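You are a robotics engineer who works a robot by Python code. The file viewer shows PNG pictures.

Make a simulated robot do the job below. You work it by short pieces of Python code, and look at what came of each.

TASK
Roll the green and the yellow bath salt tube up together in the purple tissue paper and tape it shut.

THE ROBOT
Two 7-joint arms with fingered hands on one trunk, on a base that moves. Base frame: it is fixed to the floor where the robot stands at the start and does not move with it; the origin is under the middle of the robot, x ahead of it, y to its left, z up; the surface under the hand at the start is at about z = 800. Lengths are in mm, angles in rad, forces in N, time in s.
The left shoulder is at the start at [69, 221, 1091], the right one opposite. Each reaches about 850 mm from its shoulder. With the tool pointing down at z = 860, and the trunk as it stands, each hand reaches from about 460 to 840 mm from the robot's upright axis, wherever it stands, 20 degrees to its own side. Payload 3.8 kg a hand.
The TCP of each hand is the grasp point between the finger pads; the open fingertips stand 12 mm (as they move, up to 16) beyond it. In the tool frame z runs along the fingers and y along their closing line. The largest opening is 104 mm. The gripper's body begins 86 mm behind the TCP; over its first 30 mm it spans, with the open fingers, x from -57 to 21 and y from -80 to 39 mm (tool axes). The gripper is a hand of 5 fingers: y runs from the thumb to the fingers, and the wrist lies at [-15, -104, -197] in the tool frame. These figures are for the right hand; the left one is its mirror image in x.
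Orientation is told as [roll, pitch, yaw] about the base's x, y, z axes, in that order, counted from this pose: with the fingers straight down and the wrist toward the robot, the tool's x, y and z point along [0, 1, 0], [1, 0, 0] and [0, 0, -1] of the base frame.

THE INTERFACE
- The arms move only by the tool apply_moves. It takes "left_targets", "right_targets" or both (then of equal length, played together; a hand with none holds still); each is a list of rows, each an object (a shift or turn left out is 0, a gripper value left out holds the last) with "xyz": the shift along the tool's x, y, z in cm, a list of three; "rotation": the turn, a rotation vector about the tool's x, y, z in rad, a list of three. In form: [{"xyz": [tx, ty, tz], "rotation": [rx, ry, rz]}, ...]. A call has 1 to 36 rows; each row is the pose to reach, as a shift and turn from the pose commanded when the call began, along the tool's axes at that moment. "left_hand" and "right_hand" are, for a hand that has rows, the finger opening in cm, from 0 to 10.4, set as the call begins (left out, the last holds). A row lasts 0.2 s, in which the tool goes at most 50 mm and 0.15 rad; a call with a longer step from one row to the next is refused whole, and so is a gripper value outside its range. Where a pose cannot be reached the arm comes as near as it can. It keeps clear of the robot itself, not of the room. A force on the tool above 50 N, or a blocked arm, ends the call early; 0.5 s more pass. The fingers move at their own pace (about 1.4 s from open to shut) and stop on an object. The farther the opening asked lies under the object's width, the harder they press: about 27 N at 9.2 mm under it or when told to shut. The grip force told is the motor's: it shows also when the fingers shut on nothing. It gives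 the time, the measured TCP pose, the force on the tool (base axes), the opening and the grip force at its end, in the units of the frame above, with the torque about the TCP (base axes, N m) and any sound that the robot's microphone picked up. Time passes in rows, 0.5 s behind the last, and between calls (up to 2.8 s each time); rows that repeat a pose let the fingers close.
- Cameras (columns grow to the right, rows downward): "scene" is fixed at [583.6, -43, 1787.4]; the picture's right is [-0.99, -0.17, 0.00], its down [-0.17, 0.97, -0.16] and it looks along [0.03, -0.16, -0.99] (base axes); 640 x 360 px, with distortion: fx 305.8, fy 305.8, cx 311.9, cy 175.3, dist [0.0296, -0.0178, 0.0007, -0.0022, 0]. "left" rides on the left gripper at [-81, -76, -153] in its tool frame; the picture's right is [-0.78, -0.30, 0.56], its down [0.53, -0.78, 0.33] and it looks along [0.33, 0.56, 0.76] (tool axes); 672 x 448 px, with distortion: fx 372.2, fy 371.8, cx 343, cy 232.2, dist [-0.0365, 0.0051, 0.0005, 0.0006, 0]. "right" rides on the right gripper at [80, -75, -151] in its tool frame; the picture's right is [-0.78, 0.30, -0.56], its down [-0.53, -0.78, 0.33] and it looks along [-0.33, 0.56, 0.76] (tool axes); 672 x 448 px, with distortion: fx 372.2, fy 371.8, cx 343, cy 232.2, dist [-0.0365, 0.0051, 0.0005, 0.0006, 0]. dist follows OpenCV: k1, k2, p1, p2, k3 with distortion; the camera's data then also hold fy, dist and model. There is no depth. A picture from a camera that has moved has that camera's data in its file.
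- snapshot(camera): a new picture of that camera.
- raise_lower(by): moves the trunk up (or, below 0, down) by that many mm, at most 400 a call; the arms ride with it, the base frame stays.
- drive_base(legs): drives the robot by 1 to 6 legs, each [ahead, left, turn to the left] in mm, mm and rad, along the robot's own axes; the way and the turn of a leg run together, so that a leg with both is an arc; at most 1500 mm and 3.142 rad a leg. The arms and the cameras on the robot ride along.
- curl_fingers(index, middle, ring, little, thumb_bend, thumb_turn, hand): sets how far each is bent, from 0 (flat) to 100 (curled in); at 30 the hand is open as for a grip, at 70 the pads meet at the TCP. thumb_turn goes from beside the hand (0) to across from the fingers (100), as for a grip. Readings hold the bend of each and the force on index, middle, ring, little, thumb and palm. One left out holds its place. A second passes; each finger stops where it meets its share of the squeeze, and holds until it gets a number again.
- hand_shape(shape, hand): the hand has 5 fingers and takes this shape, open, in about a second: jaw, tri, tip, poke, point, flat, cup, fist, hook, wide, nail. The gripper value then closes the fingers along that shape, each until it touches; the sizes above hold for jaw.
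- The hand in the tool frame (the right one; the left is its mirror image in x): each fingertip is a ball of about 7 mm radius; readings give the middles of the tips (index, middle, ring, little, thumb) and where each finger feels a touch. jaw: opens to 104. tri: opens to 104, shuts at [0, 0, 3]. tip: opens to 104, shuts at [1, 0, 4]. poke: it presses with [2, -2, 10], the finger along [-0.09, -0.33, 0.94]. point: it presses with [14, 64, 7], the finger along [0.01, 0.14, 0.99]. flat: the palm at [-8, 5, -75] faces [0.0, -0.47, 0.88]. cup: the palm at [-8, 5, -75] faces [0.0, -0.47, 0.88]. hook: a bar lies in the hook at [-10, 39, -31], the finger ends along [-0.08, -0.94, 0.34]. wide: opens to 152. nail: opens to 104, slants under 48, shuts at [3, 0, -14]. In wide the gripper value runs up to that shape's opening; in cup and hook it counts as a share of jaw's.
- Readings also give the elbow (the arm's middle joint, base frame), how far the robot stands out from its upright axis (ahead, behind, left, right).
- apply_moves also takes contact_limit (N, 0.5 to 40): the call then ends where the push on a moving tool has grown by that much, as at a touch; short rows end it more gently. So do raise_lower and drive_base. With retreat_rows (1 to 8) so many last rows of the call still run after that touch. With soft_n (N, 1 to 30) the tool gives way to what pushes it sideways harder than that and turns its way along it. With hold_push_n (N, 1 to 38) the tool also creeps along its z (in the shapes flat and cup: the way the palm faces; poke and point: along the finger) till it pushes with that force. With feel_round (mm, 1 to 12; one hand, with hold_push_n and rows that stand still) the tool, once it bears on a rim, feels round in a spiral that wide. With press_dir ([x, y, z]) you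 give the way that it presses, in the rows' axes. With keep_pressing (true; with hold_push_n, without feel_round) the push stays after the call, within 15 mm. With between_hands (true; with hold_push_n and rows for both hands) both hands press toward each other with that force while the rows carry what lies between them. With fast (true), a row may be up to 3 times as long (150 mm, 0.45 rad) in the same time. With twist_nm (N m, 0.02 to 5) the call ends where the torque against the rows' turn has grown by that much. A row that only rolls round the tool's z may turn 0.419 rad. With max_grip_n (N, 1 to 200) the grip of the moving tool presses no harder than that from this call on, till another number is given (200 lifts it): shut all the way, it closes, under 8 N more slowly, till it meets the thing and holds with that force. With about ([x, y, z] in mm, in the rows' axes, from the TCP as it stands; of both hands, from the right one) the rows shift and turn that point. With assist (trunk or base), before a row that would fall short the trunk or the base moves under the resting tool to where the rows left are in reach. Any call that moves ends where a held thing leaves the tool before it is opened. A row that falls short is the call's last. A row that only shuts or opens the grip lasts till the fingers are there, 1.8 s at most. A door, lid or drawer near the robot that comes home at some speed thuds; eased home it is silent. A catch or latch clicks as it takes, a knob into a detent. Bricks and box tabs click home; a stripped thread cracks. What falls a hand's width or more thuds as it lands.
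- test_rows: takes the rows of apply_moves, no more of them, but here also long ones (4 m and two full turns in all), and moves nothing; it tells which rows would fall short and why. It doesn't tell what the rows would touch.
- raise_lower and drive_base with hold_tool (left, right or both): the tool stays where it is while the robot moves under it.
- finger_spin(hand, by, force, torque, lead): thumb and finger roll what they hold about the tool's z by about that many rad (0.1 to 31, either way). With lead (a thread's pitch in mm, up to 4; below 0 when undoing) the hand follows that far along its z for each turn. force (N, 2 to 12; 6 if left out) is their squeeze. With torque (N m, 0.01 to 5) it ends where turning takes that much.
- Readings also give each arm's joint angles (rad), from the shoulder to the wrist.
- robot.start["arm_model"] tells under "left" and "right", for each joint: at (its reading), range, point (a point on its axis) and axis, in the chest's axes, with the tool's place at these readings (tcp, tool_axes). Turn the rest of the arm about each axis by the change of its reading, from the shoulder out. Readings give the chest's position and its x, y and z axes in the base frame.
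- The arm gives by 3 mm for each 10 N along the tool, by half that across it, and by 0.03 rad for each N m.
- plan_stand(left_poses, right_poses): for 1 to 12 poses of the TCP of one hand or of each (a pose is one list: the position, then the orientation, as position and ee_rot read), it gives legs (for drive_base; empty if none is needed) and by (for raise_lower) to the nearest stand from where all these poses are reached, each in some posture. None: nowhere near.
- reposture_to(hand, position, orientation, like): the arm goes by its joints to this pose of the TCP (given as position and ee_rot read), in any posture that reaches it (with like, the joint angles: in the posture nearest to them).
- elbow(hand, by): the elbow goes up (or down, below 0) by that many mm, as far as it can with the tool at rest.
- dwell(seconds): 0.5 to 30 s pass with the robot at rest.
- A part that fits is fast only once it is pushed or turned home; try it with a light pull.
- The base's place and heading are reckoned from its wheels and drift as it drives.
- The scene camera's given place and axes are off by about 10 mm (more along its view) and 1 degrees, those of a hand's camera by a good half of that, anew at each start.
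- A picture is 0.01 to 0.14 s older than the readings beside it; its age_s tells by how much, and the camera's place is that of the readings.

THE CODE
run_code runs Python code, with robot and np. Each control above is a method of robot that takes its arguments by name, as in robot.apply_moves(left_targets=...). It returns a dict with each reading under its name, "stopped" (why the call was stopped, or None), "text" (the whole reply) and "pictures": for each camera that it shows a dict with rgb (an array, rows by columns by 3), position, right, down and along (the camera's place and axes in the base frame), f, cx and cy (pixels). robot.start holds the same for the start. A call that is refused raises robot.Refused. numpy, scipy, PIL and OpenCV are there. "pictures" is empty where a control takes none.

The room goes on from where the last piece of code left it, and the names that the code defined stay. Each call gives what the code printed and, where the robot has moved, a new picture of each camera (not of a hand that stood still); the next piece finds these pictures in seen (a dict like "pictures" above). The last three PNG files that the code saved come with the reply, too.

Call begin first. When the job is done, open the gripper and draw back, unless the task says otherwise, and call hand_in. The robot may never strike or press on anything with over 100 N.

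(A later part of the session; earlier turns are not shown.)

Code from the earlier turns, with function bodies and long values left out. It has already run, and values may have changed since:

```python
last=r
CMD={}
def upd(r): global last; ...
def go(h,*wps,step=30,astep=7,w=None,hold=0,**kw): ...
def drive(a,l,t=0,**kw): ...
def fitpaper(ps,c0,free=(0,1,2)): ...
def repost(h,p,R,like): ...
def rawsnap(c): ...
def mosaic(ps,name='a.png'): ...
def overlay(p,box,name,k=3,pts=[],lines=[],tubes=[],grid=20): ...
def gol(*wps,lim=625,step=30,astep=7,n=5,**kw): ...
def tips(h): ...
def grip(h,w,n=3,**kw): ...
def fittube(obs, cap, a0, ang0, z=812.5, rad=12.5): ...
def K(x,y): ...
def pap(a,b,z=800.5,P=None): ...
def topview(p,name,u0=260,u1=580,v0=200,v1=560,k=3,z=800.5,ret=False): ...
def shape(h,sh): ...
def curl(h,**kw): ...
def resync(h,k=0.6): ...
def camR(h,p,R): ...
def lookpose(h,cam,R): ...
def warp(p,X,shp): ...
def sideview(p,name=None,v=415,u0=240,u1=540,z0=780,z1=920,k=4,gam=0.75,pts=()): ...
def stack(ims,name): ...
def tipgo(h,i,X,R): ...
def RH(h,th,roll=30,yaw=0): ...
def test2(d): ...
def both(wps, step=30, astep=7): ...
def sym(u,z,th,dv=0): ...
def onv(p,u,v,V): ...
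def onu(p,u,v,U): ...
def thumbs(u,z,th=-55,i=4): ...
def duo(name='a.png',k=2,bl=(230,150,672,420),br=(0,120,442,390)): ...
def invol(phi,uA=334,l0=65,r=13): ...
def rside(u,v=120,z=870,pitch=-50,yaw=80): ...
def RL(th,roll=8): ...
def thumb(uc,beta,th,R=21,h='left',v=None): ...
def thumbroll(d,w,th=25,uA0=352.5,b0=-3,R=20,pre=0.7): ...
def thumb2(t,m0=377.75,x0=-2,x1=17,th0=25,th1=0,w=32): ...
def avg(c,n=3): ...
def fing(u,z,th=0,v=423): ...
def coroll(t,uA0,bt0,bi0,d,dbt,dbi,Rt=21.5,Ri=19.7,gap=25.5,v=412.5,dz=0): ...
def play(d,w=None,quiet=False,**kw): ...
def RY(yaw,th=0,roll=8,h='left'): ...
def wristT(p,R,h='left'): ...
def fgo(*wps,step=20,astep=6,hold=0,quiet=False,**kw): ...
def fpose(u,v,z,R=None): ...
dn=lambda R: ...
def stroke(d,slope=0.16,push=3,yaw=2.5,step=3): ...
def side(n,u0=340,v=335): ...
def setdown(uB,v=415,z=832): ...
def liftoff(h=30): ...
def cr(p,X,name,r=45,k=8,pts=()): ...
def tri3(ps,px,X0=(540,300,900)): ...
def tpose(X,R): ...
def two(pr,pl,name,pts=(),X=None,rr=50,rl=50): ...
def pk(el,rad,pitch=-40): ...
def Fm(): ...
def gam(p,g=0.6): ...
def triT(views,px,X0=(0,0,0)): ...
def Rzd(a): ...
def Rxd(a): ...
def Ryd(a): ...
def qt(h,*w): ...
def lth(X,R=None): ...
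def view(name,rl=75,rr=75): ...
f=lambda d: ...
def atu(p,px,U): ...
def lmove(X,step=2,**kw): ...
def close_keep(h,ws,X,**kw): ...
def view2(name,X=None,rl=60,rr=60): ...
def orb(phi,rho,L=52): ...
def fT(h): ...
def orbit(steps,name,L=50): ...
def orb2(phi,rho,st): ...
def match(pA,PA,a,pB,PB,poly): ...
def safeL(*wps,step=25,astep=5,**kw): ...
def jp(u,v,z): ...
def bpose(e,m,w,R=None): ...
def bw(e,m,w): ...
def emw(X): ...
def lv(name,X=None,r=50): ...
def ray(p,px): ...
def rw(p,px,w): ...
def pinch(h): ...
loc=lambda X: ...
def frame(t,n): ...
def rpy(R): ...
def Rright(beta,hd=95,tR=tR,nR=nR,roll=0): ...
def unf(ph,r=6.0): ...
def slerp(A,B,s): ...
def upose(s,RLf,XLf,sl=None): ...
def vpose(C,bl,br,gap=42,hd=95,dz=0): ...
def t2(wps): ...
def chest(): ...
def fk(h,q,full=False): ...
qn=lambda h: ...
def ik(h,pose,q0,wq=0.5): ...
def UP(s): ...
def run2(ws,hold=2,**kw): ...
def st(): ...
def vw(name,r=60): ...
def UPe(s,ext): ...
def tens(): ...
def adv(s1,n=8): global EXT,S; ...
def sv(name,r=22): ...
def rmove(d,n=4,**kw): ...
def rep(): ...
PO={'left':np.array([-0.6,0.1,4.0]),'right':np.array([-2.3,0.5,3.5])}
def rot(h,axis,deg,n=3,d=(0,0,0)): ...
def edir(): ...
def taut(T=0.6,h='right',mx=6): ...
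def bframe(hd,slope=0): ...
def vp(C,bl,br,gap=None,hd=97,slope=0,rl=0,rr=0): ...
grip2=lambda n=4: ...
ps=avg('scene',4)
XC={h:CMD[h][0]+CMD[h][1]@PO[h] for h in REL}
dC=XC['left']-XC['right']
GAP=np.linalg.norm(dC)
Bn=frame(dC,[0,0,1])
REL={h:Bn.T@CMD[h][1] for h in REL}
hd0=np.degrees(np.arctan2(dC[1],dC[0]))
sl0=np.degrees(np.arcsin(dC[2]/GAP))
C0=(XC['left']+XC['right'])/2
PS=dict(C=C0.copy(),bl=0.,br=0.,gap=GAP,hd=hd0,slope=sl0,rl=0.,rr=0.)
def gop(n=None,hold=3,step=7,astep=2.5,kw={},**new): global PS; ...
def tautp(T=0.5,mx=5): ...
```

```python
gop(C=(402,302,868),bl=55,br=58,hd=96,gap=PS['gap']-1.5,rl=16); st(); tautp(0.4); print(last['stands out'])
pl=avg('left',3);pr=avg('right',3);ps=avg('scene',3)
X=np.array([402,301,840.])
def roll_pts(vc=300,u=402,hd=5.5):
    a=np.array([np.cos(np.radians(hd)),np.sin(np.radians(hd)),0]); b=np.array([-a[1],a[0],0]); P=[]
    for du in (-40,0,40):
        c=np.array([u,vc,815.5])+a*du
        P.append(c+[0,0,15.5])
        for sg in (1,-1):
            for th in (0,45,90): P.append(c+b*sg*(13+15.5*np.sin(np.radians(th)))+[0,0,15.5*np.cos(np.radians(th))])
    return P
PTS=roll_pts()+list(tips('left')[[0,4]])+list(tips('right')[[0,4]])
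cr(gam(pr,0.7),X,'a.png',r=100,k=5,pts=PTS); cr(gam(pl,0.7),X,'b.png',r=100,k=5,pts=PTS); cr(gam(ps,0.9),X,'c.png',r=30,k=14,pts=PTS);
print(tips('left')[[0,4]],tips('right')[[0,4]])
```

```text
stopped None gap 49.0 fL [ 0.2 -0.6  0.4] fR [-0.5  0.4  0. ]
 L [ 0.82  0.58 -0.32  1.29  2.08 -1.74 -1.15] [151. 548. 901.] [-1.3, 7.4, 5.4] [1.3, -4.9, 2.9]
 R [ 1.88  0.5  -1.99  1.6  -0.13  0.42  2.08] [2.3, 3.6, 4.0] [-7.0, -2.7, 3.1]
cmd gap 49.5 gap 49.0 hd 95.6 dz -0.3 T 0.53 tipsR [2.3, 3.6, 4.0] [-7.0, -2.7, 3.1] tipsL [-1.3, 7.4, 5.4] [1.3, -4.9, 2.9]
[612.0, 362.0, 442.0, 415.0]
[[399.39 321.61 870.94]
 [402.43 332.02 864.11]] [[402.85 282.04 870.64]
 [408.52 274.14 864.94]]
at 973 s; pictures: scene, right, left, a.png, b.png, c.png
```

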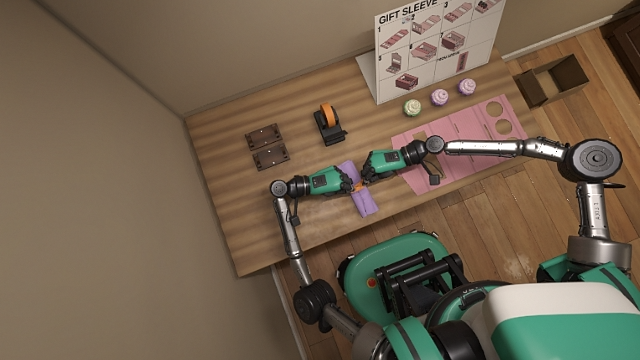

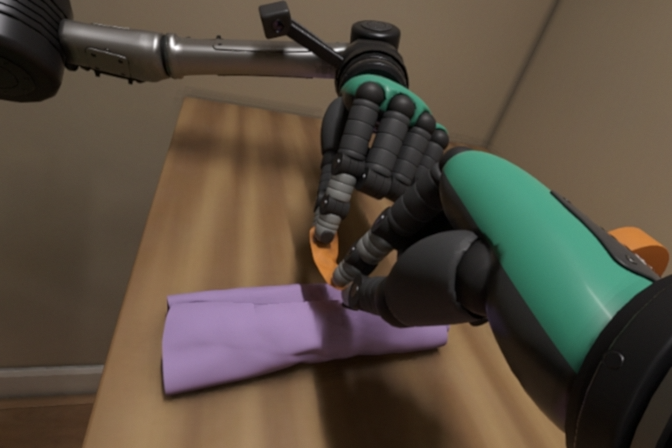

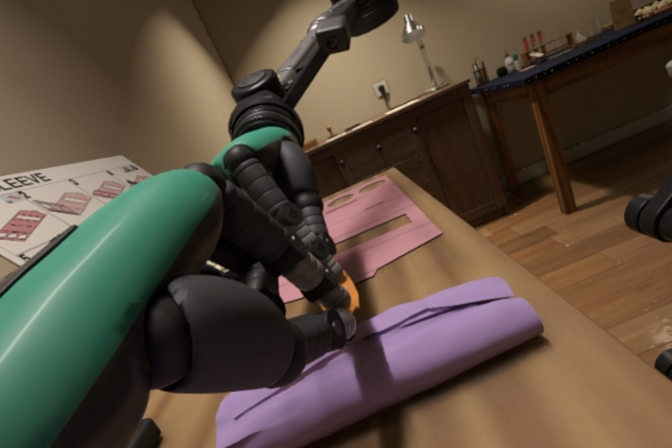

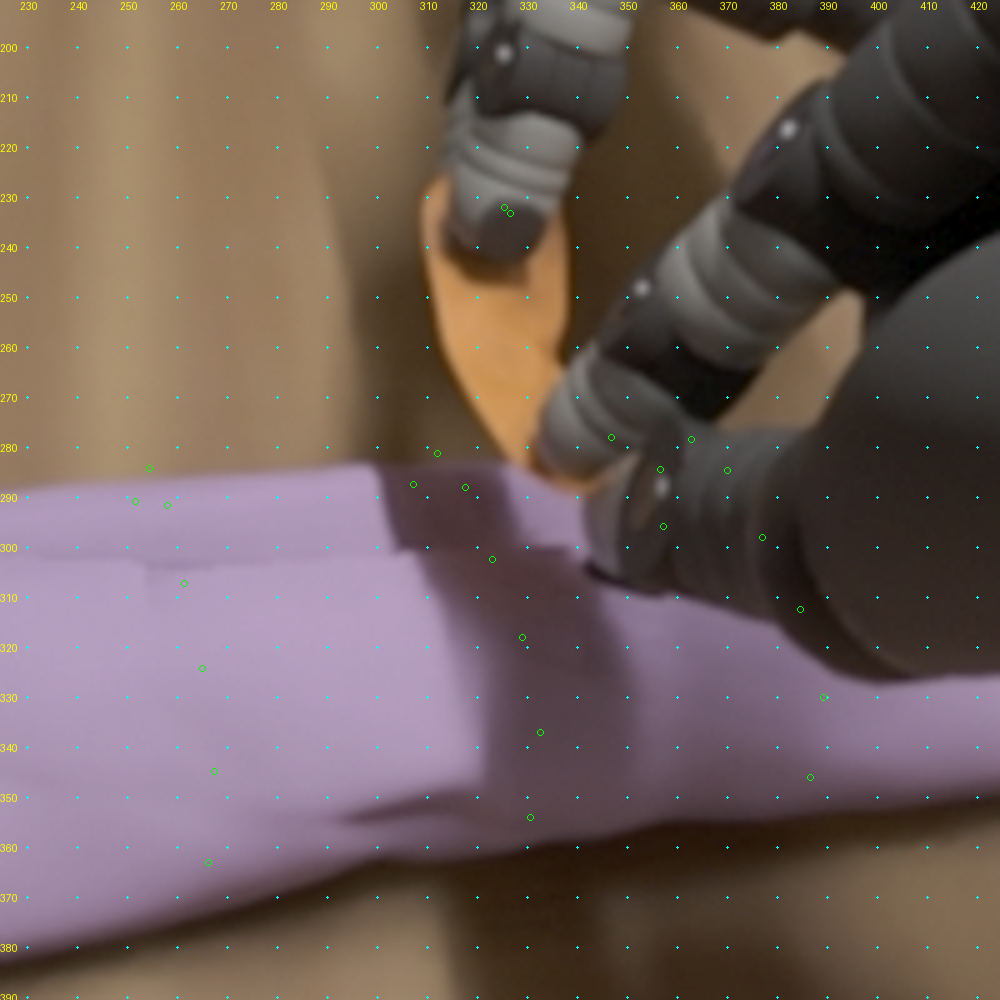

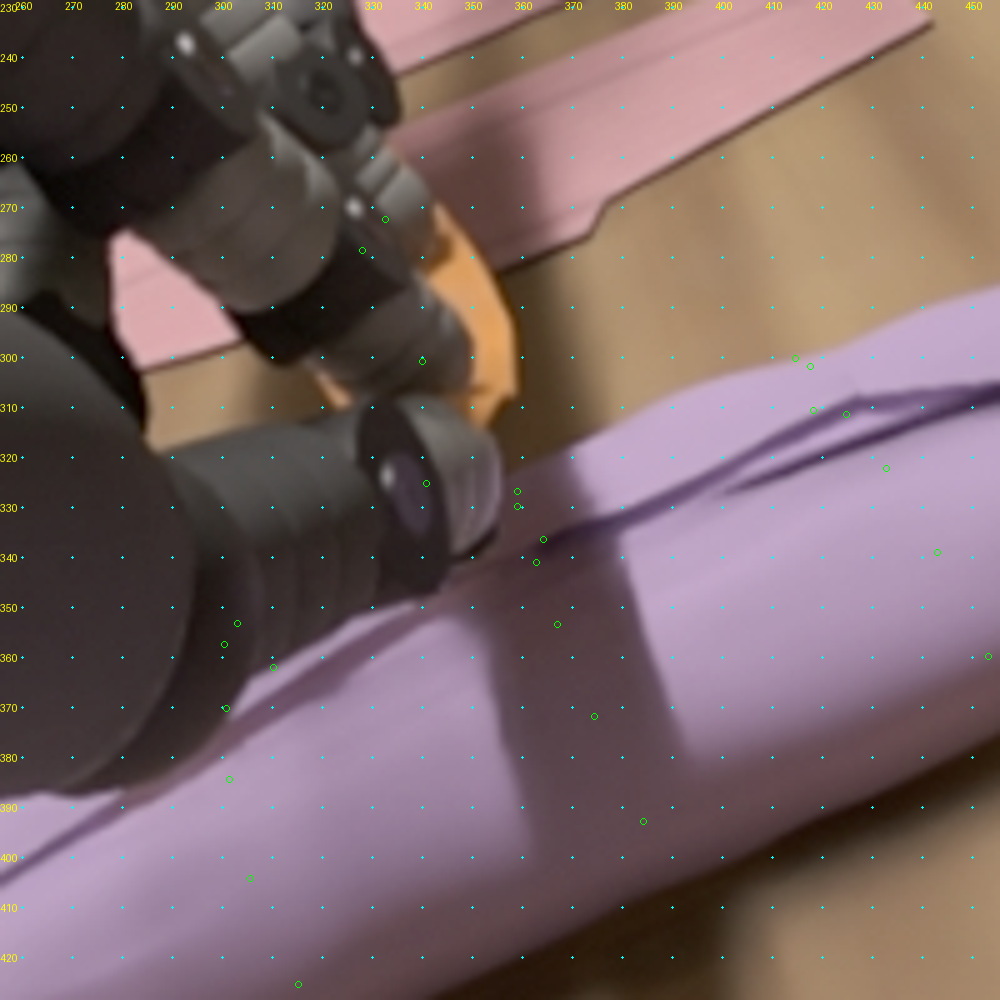

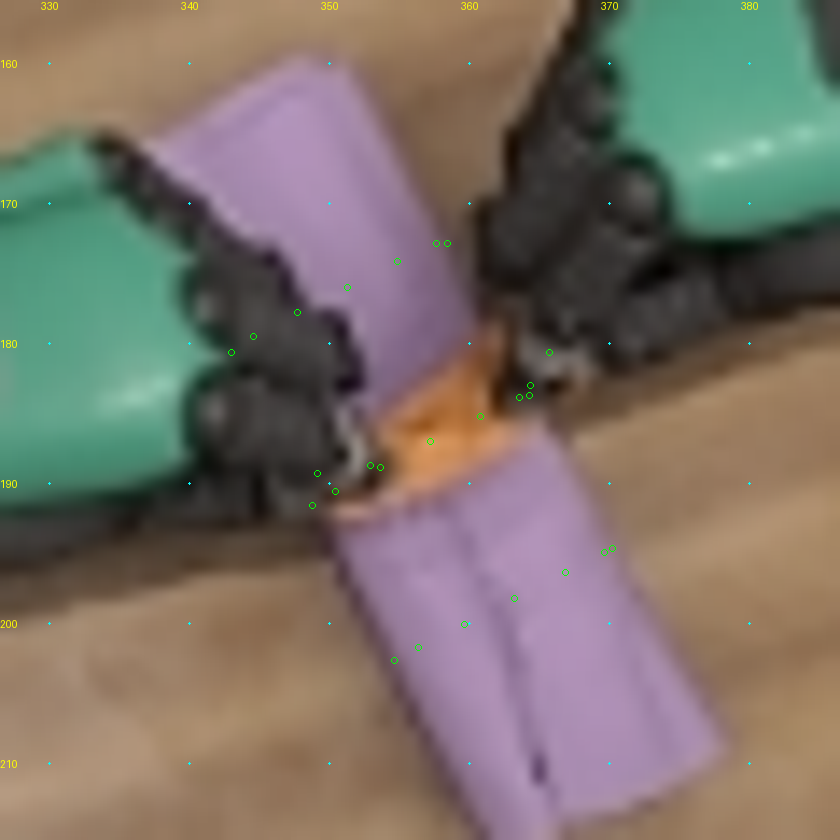

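```python
def rep2():
    print('C',PS['C'],'iL',tips('left')[0].round(1),'iR',tips('right')[0].round(1),'fL',fT('left'),'fR',fT('right'),'ffL',last['left_finger forces'][0],last['left_finger forces'][4],'ffR',last['right_finger forces'][0],last['right_finger forces'][4])
gop(C=(402,301,842),br=62,gap=49.0,step=4); rep2()
for z in (840,838.5,837,835.5,834):
    gop(C=(402,301,z)); rep2()
    if max(fT('left')[2],fT('right')[2])>1.2: break
def v3(X=(402,301,833),r=60,pts=()):
    pl=avg('left',2);pr=avg('right',2);ps=avg('scene',3);X=np.array(X,float)
    two(gam(pr,0.65),gam(pl,0.65),'a.png',rr=r,rl=r,X=X,pts=pts); cr(gam(ps,0.9),X,'b.png',r=22,k=16,pts=pts); return pl,pr,ps
pl,pr,ps=v3()
```

```text
C [402. 301. 842.] iL [397.7 321.2 846. ] iR [401.9 281.5 843.8] fL [ 0.3 -1.4 -0. ] fR [-0.2  0.9 -0.3] ffL 0.0 0.1 ffR 0.0 0.1
C [402. 301. 840.] iL [399.4 320.5 842.7] iR [403.3 281.9 842.4] fL [ 0.4 -1.   0.5] fR [-0.2  0.7 -0.4] ffL 0.1 0.0 ffR 0.0 0.1
C [402.  301.  838.5] iL [400.4 319.8 840.6] iR [403.1 281.9 841.2] fL [ 0.5 -1.4  0.8] fR [-0.3  0.7  0.1] ffL 0.0 0.1 ffR 0.1 0.0
C [402. 301. 837.] iL [398.7 320.4 840.4] iR [401.9 282.4 839. ] fL [-0.1 -1.6  0.5] fR [-0.4  0.5 -0.1] ffL 0.0 0.0 ffR 0.1 0.0
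C [402.  301.  835.5] iL [398.5 320.2 839.7] iR [402.3 282.  837.7] fL [ 0.5 -3.1  1.1] fR [ 0.   0.7 -0. ] ffL 0.0 0.1 ffR 0.0 0.1
C [402. 301. 834.] iL [399.1 319.9 837.9] iR [402.8 282.3 836.9] fL [-0.6 -5.1  1.6] fR [-0.1  0.4  0.5] ffL 0.0 0.1 ffR 0.0 0.1
at 982 s; pictures: scene, right, left, a.png, b.png
```

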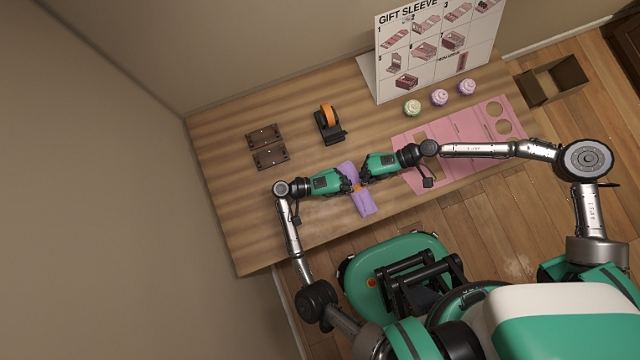

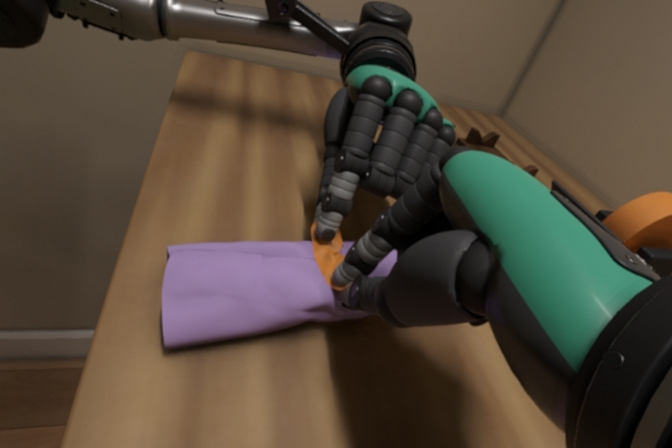

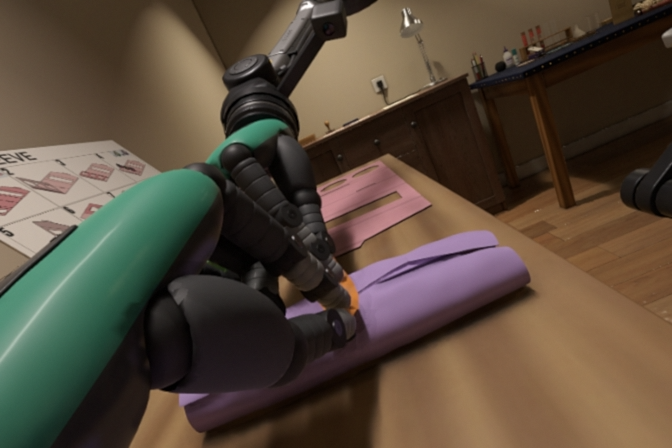

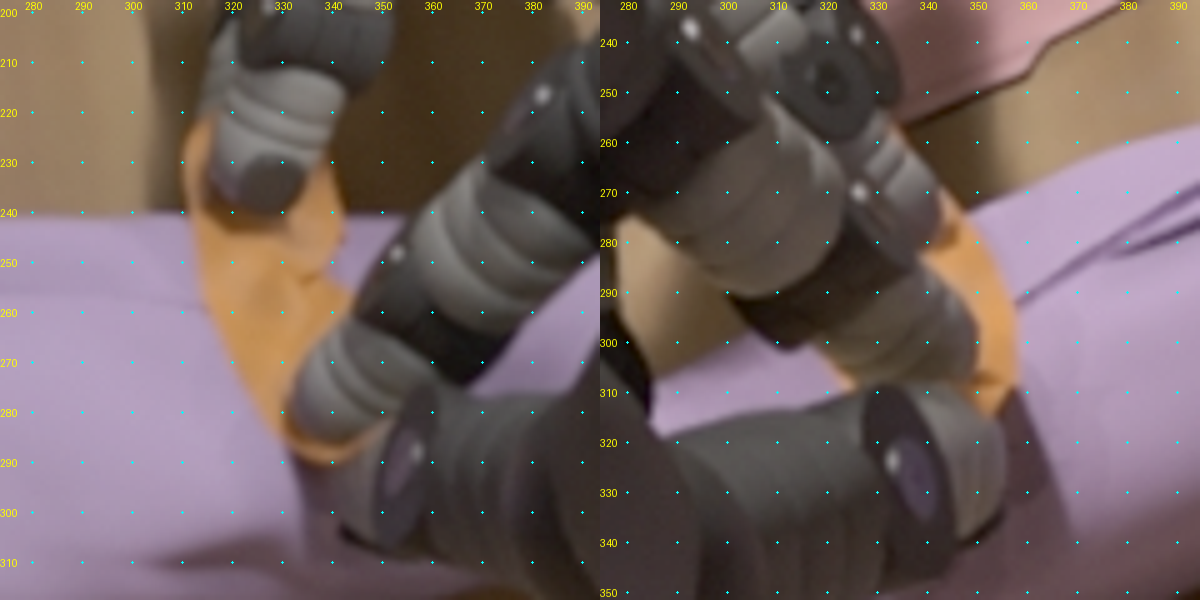

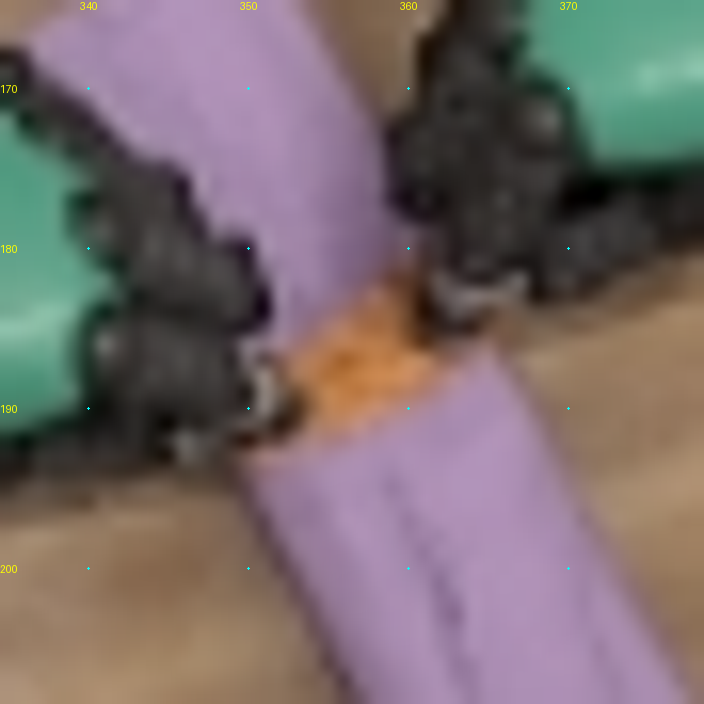

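```python
def mv(dl=(0,0,0),dr=(0,0,0),n=4,**kw):
    d={h:[(CMD[h][0]+np.array(x,float),CMD[h][1])]*n for h,x in (('left',dl),('right',dr))}
    play(d,quiet=True,**kw); rep3()
def rep3():
    print('iL',tips('left')[0].round(1),'tL',tips('left')[4].round(1),'iR',tips('right')[0].round(1),'tR',tips('right')[4].round(1),'fL',fT('left'),'fR',fT('right'),'ff',last['left_finger forces'][0],last['left_finger forces'][4],last['right_finger forces'][0],last['right_finger forces'][4])
mv((0,-1.2,0),(0,0,0))
for i in range(4):
    fl,fr=fT('left'),fT('right')
    if fl[2]>2.5 and fr[2]>2.5: break
    mv((0,-0.6 if fl[1]<-1.5 else 0,-1.0 if fl[2]<2.5 else 0),(0,0.6 if fr[1]>1.5 else 0,-1.0 if fr[2]<2.5 else 0))
pl,pr,ps=v3()
```

```text
iL [399.3 319.6 837.7] tL [402.4 330.  830.9] iR [402.8 282.2 836.8] tR [408.5 274.  831.7] fL [-0.3 -1.9  0.9] fR [0.1 1.2 0.8] ff 0.0 0.0 0.1 0.0
iL [398.8 318.3 836.4] tL [401.9 328.4 828.5] iR [402.4 283.2 836.8] tR [408.1 274.9 831.7] fL [ 0.1 -0.4  2.9] fR [-0.1 -0.4  1.3] ff 0.0 0.9 0.0 0.0
iL [399.6 320.4 836.1] tL [401.1 329.1 827.2] iR [403.4 282.6 834.7] tR [409.  274.3 829.6] fL [ 0.5 -1.   2.9] fR [-0.2 -0.3  2.3] ff 0.0 0.0 0.1 0.0
iL [399.5 320.3 836.1] tL [401.  329.  827.2] iR [403.4 282.6 834.4] tR [409.  274.3 829.3] fL [0.5 0.6 1.3] fR [-0.7 -0.   3.1] ff 0.1 0.0 0.0 0.0
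iL [400.4 322.1 834.9] tL [401.7 331.9 825.8] iR [403.4 282.5 834.4] tR [409.1 274.2 829.3] fL [-0.6 -1.1  2.9] fR [-0.4 -0.2  2.8] ff 0.1 0.1 0.0 0.0
at 988 s; pictures: scene, a.png, b.png
```

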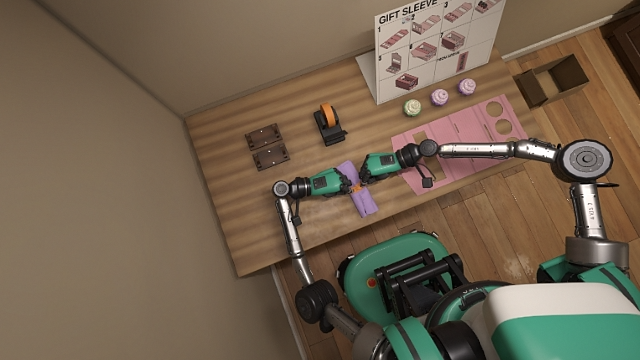

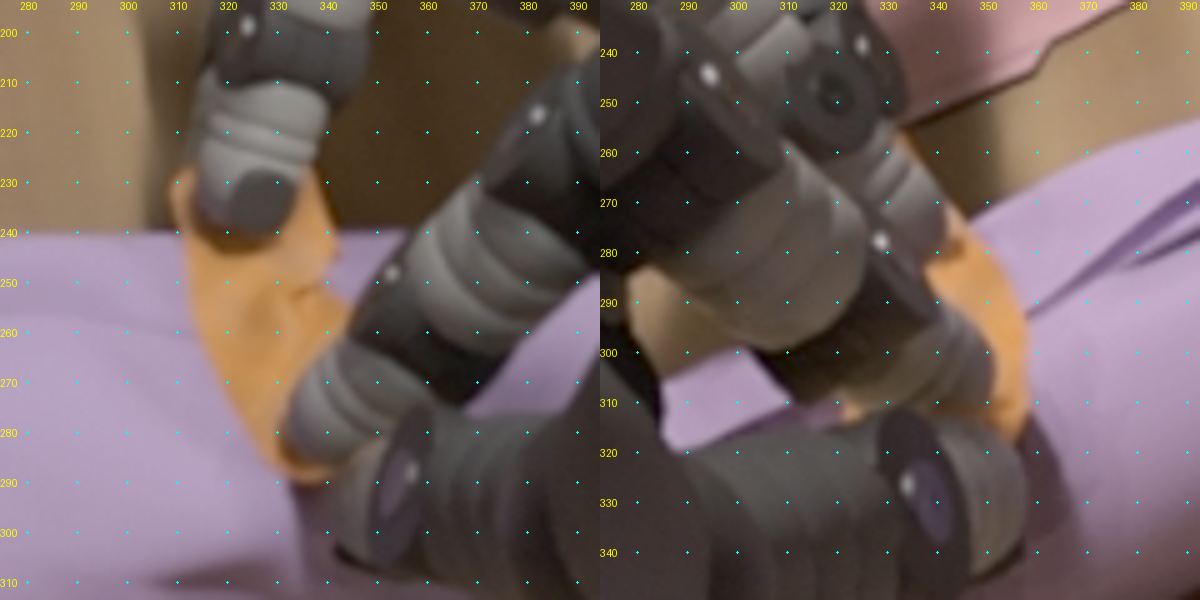

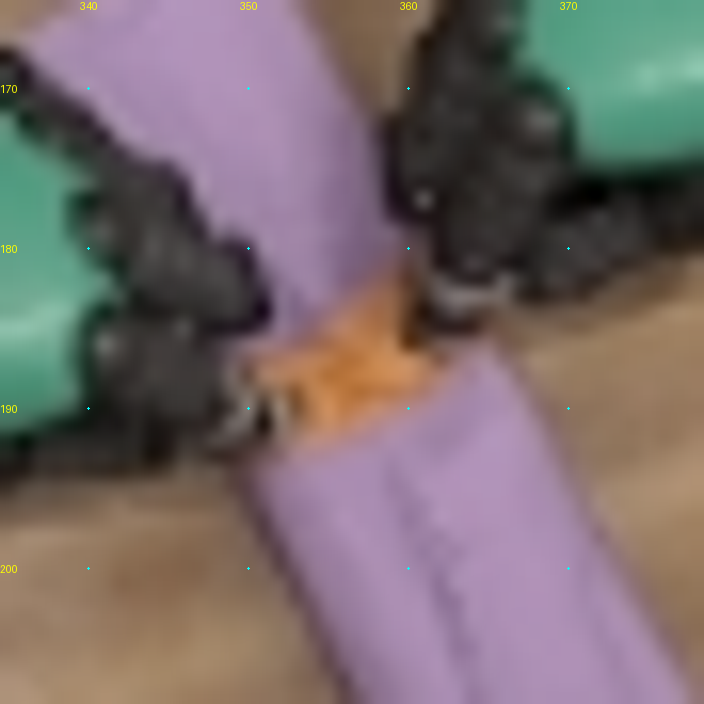

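```python
print(last['left_bend'],last['right_bend'])
r=upd(robot.curl_fingers(thumb_bend=64,hand='left')); print(r['stopped'],r['left_bend'],r['left_fingertips'])
mv(n=3)
r=upd(robot.curl_fingers(thumb_bend=57,hand='left')); print(r['stopped'],r['left_bend'],r['left_fingertips'])
mv(n=3)
pl,pr,ps=v3()
```

```text
[67.0, 99.0, 100.0, 100.0, 70.0, 100.0] [70.0, 100.0, 100.0, 100.0, 70.0, 100.0]
None [71.0, 99.0, 100.0, 100.0, 70.0, 100.0] [[-1.8, -0.4, 2.6], [8.4, -3.4, -57.3], [25.0, -5.7, -65.0], [36.7, -6.0, -69.3], [0.3, -12.5, 5.5]]
iL [398.1 329.9 830.1] tL [401.8 336.8 818.9] iR [401.3 281.6 833.6] tR [407.  273.3 828.5] fL [-0.4 -1.5  0.8] fR [-0.2  1.6  2.7] ff 0.0 0.0 0.0 0.0
None [73.0, 99.0, 100.0, 100.0, 58.0, 100.0] [[-2.4, -5.2, 1.1], [8.4, -3.4, -57.3], [25.0, -5.7, -65.0], [36.7, -6.0, -69.3], [2.4, -27.3, 3.8]]
iL [399.5 331.3 829.7] tL [403.6 346.5 811.5] iR [401.5 281.4 833.5] tR [407.2 273.1 828.4] fL [ 0.1 -0.2  0.1] fR [-0.3 -0.6  2.5] ff 0.1 0.0 0.0 0.0
at 993 s; pictures: scene, left, a.png, b.png
```

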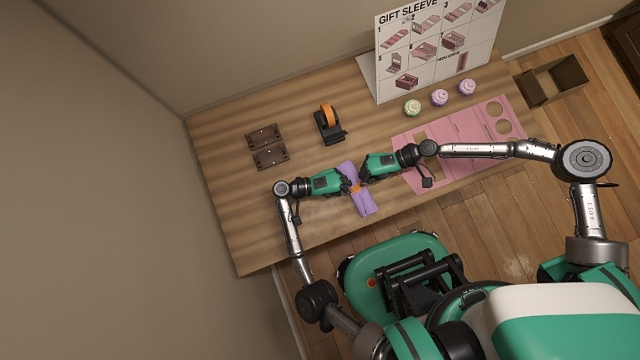

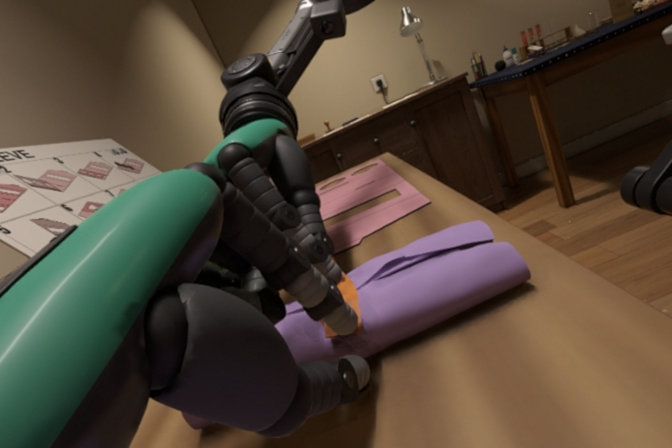

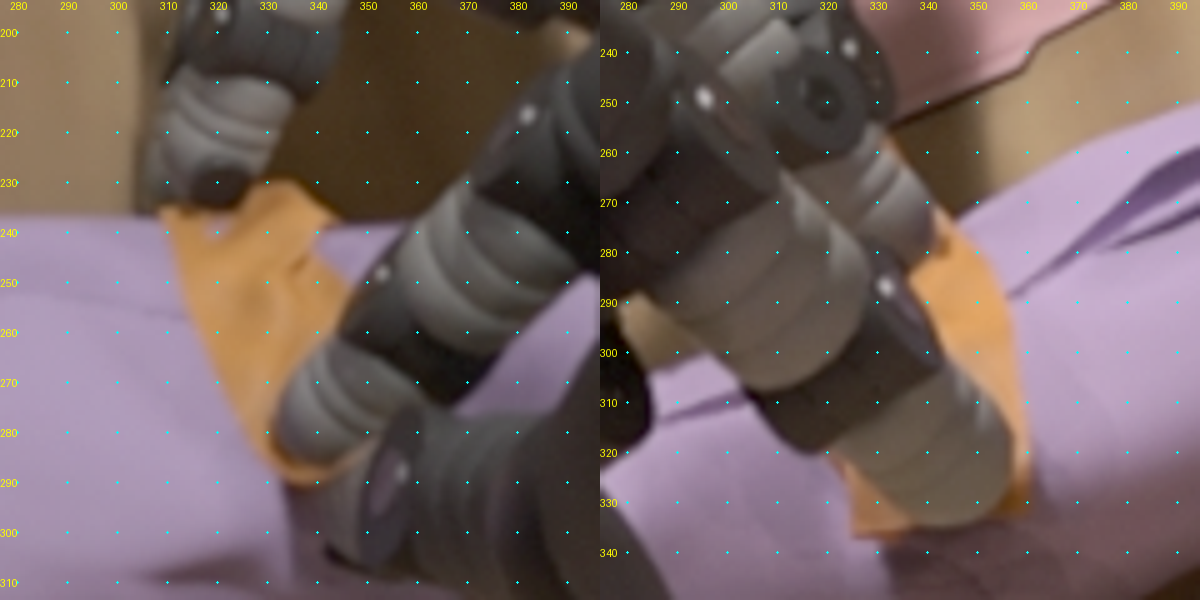

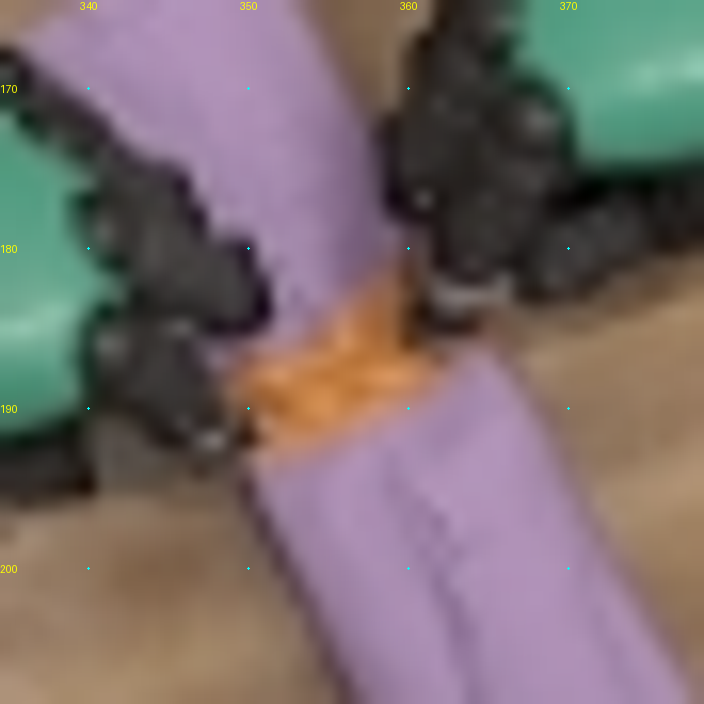

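```python
p,R=CMD['left']
go('left',(p+[0,5,5],R),(p+[0,14,38],R),step=4,hold=2,quiet=True)
pl,pr,ps=v3()
r=upd(robot.hand_shape(shape='poke',hand='left')); print(r['left_fingertips'],r['left_bend'],r['left_gripper_width'])
mv(n=3); print(tips('left'))
```

```text
[[-2.7, 2.9, 4.1], [10.5, -3.1, -44.5], [25.2, -6.9, -51.4], [38.3, -9.6, -57.0], [-11.0, -0.8, -36.6]] [69.0, 92.0, 92.0, 93.0, 100.0, 93.0] 0.0
iL [399.2 341.6 868.9] tL [409.4 371.3 900.8] iR [401.3 281.6 833.5] tR [407.  273.3 828.4] fL [-0.3 -0.  -0. ] fR [-0.1 -0.3  2.5] ff 0.0 0.1 0.0 0.0
[[399.21 341.55 868.86]
 [425.18 373.43 900.96]
 [444.3  376.9  900.46]
 [456.78 380.12 900.57]
 [409.42 371.29 900.8 ]]
at 999 s; pictures: scene, left, a.png, b.png
```

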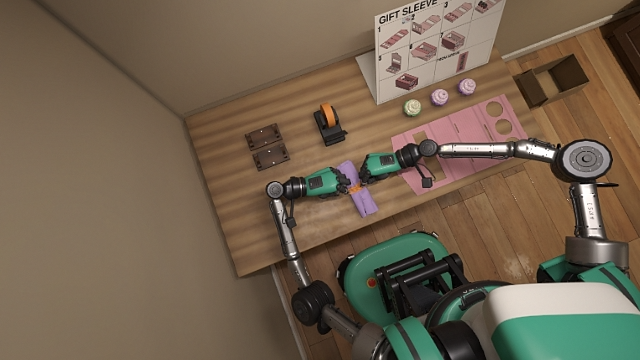

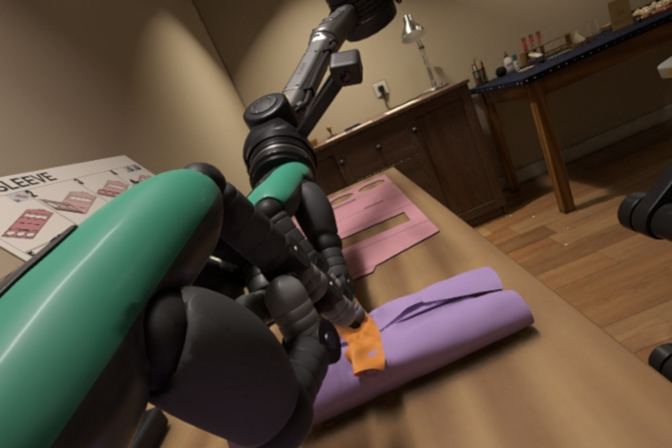

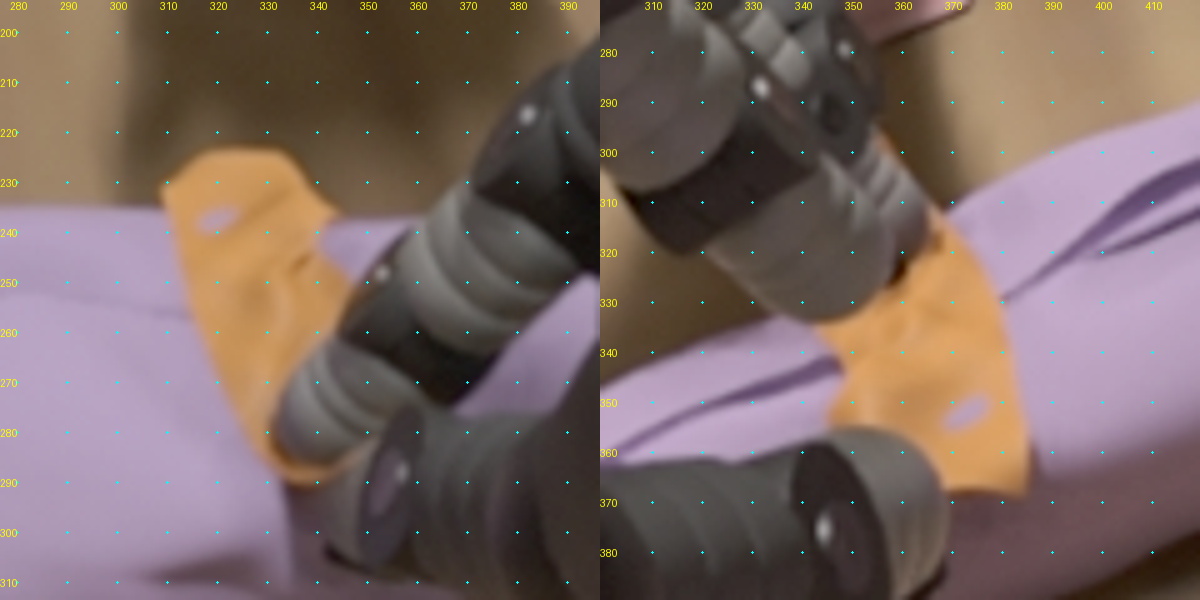

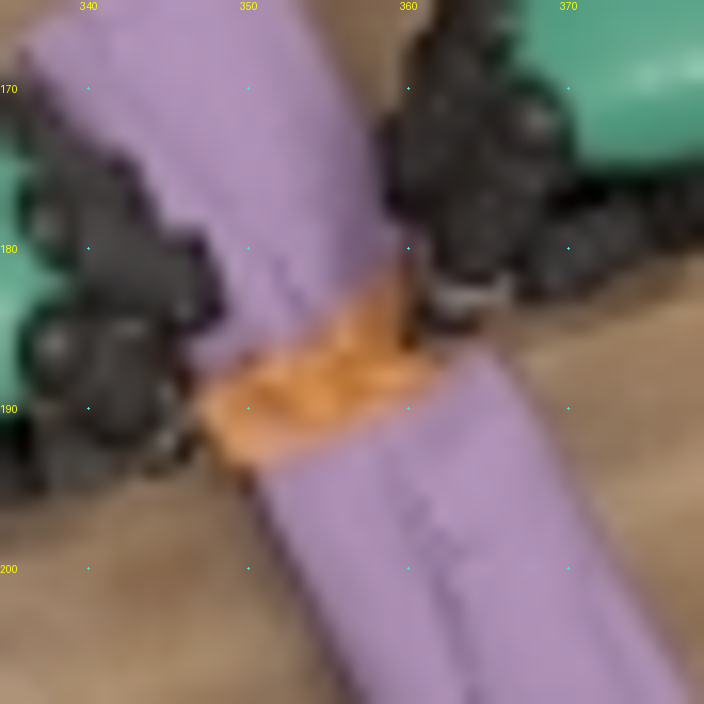

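```python
topview(gam(pr,0.7),'a.png',370,435,265,345,9,831); topview(gam(avg('left',2),0.7),'b.png',370,435,265,345,9,831)
AX=np.array([np.cos(np.radians(5.5)),np.sin(np.radians(5.5)),0]); BX=np.array([-AX[1],AX[0],0]); RC=np.array([402,301,815.])
def tipgo(h,*Xs,step=4,hold=0,R=None,**kw):
    R=CMD[h][1] if R is None else R; t=np.array(last[h+'_fingertips'][0]); t=TI[h]
    return go(h,*[(np.array(X,float)-R@t,R) for X in Xs],step=step,hold=hold,quiet=True,**kw)
TI={'left':np.array([-2.3,2.9,4.0])}
def dab(h,du,side,th,F=4.5,r0=25.5,rmin=16,back=True,off=13.5):
    n=BX*side*np.sin(np.radians(th))+np.array([0,0,np.cos(np.radians(th))]); c=RC+AX*du+BX*side*off
    tipgo(h,c+n*(r0+3),c+n*r0,step=6); r=r0-2.5; f=0
    while r>=rmin:
        tipgo(h,c+n*r,hold=2); f=fT(h)@n
        if f>F-0.5: break
        r-=min(1.5,max(0.6,(F-f)/2.2))
    tipgo(h,c+n*max(r,rmin),hold=2); f=fT(h)@n
    print('dab',du,side,th,'r',round(r,1),'meas r',round((tips(h)[0]-c)@n,1),'F',round(f,1),fT(h),'other',fT('right' if h=='left' else 'left'))
    if back: tipgo(h,c+n*(r0+4),step=3)
dab('left',-1,1,0)
```

```text
dab -1 1 0 r 16.9 meas r 17.0 F 5.1 [0.1 0.4 5.1] other [ 0.6 -0.2  1.9]
at 1007 s; pictures: scene, left, a.png, b.png
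```

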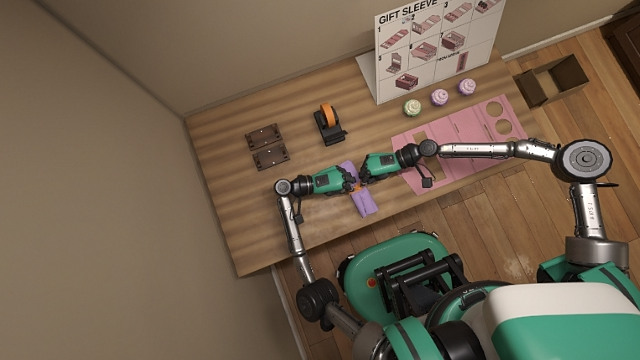

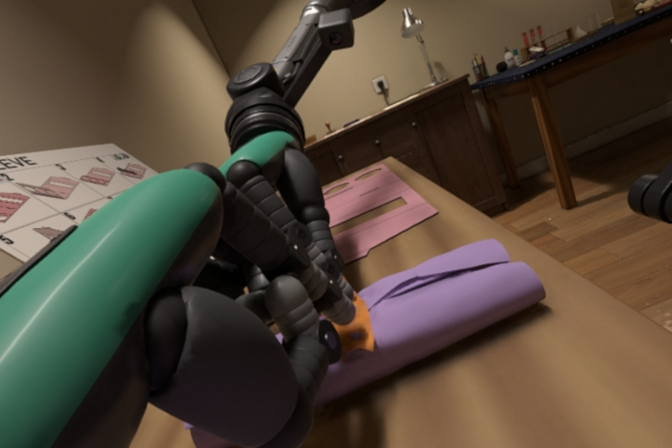

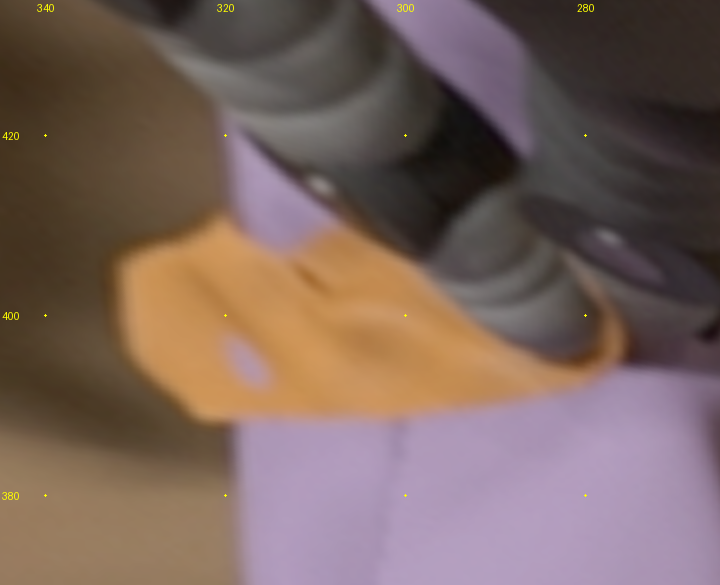

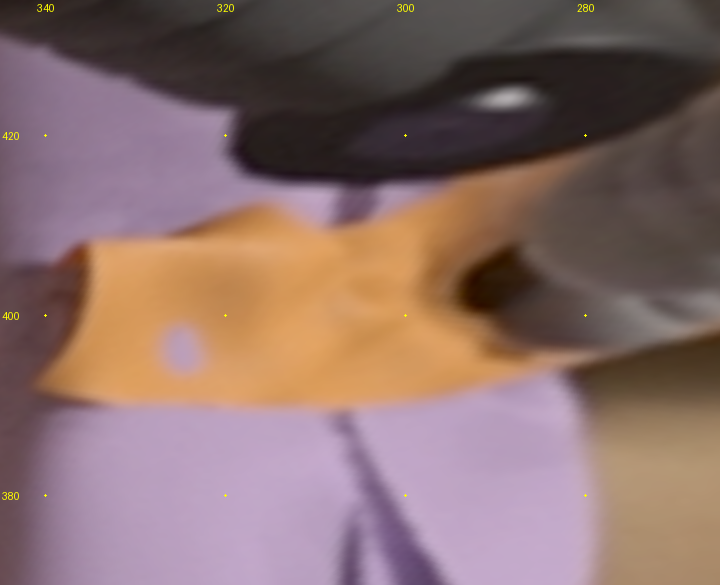

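```python
for du,th in [(-8.5,0),(5.5,0),(-1.5,30),(-8.5,33),(5.5,33)]:
    dab('left',du,1,th,r0=24)
tipgo('left',RC+[0,38,48],step=6,hold=2)
pl,pr,ps=v3()
```

```text
dab -8.5 1 0 r 17.2 meas r 17.9 F 4.9 [-0.4  1.   4.9] other [ 0.2 -0.4  1.9]
dab 5.5 1 0 r 17.2 meas r 18.7 F 5.2 [0.3 1.3 5.2] other [ 0.4 -1.5  2. ]
dab -1.5 1 30 r 15.9 meas r 19.5 F 5.3 [-0.3  0.9  5.6] other [0.6 0.7 2.2]
dab -8.5 1 33 r 15.5 meas r 17.7 F 5.6 [-0.9  2.8  4.8] other [ 0.2 -0.9  2. ]
dab 5.5 1 33 r 15.8 meas r 18.0 F 0.3 [ 0.1  0.9 -0.2] other [-0.2 -0.6  2.7]
at 1045 s; pictures: scene, left, a.png, b.png
```

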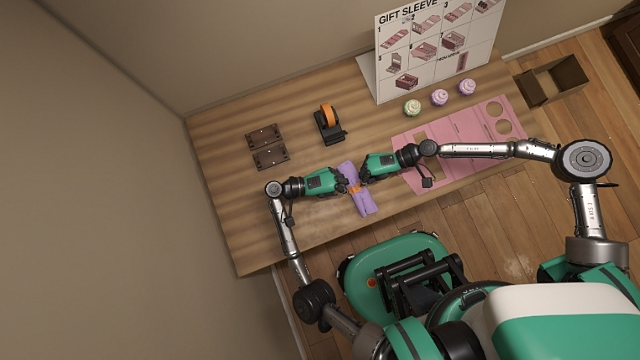

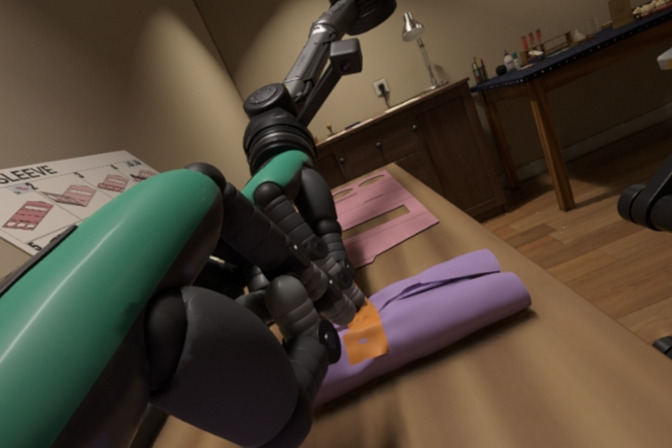

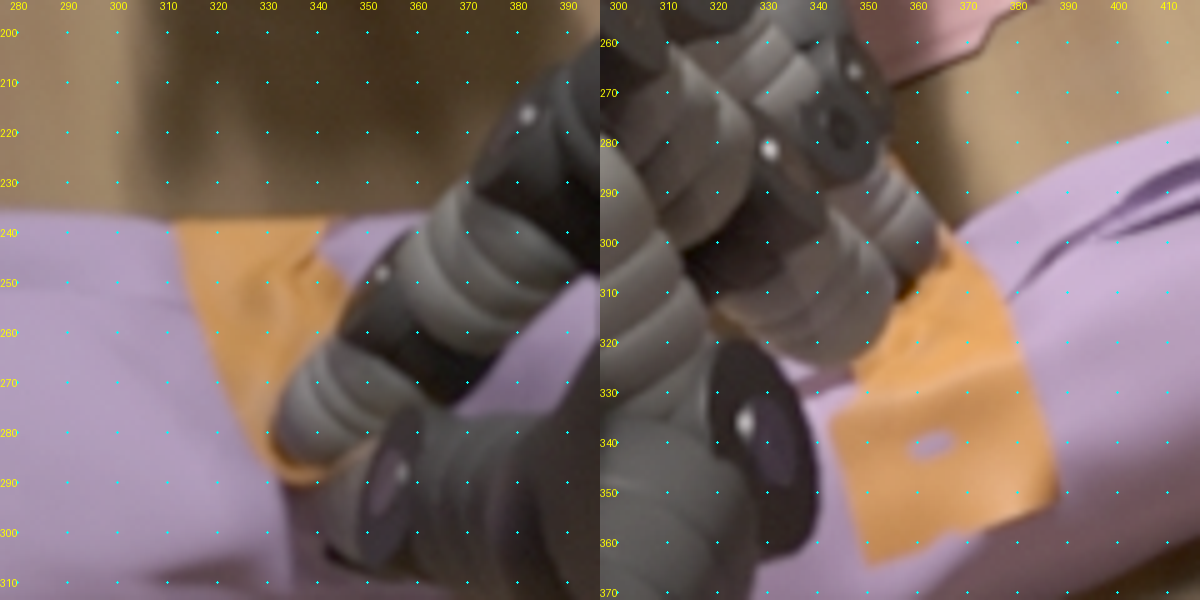

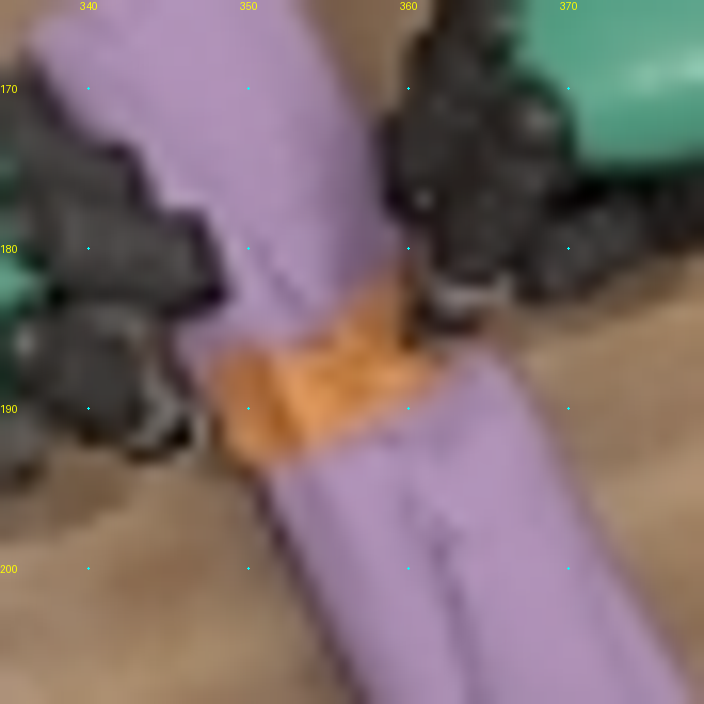

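```python
dab('left',-1.5,1,0,F=3.5,r0=24,back=False,off=12)
print(last['right_bend'])
r=upd(robot.curl_fingers(index=70,thumb_bend=64,hand='right')); print(r['stopped'],r['right_bend'],r['right_fingertips'])
mv(n=3)
pl,pr,ps=v3((402,285,830))
```

```text
dab -1.5 1 0 r 17.4 meas r 18.5 F 4.4 [-0.   0.   4.4] other [0.3 0.3 3. ]
[70.0, 100.0, 100.0, 100.0, 70.0, 100.0]
None [69.0, 100.0, 100.0, 100.0, 68.0, 100.0] [[2.8, 7.1, 4.5], [-9.0, -3.1, -56.9], [-26.0, -5.0, -64.0], [-37.4, -5.9, -70.5], [0.5, -9.2, 2.7]]
iL [401.1 319.4 833.1] tL [411.9 347.6 863.9] iR [400.6 286.  835.7] tR [397.5 265.7 827. ] fL [-0.2  0.8  6.5] fR [0.4 0.2 0.3] ff 0.0 0.0 0.0 0.1
at 1054 s; pictures: scene, right, left, a.png, b.png
```

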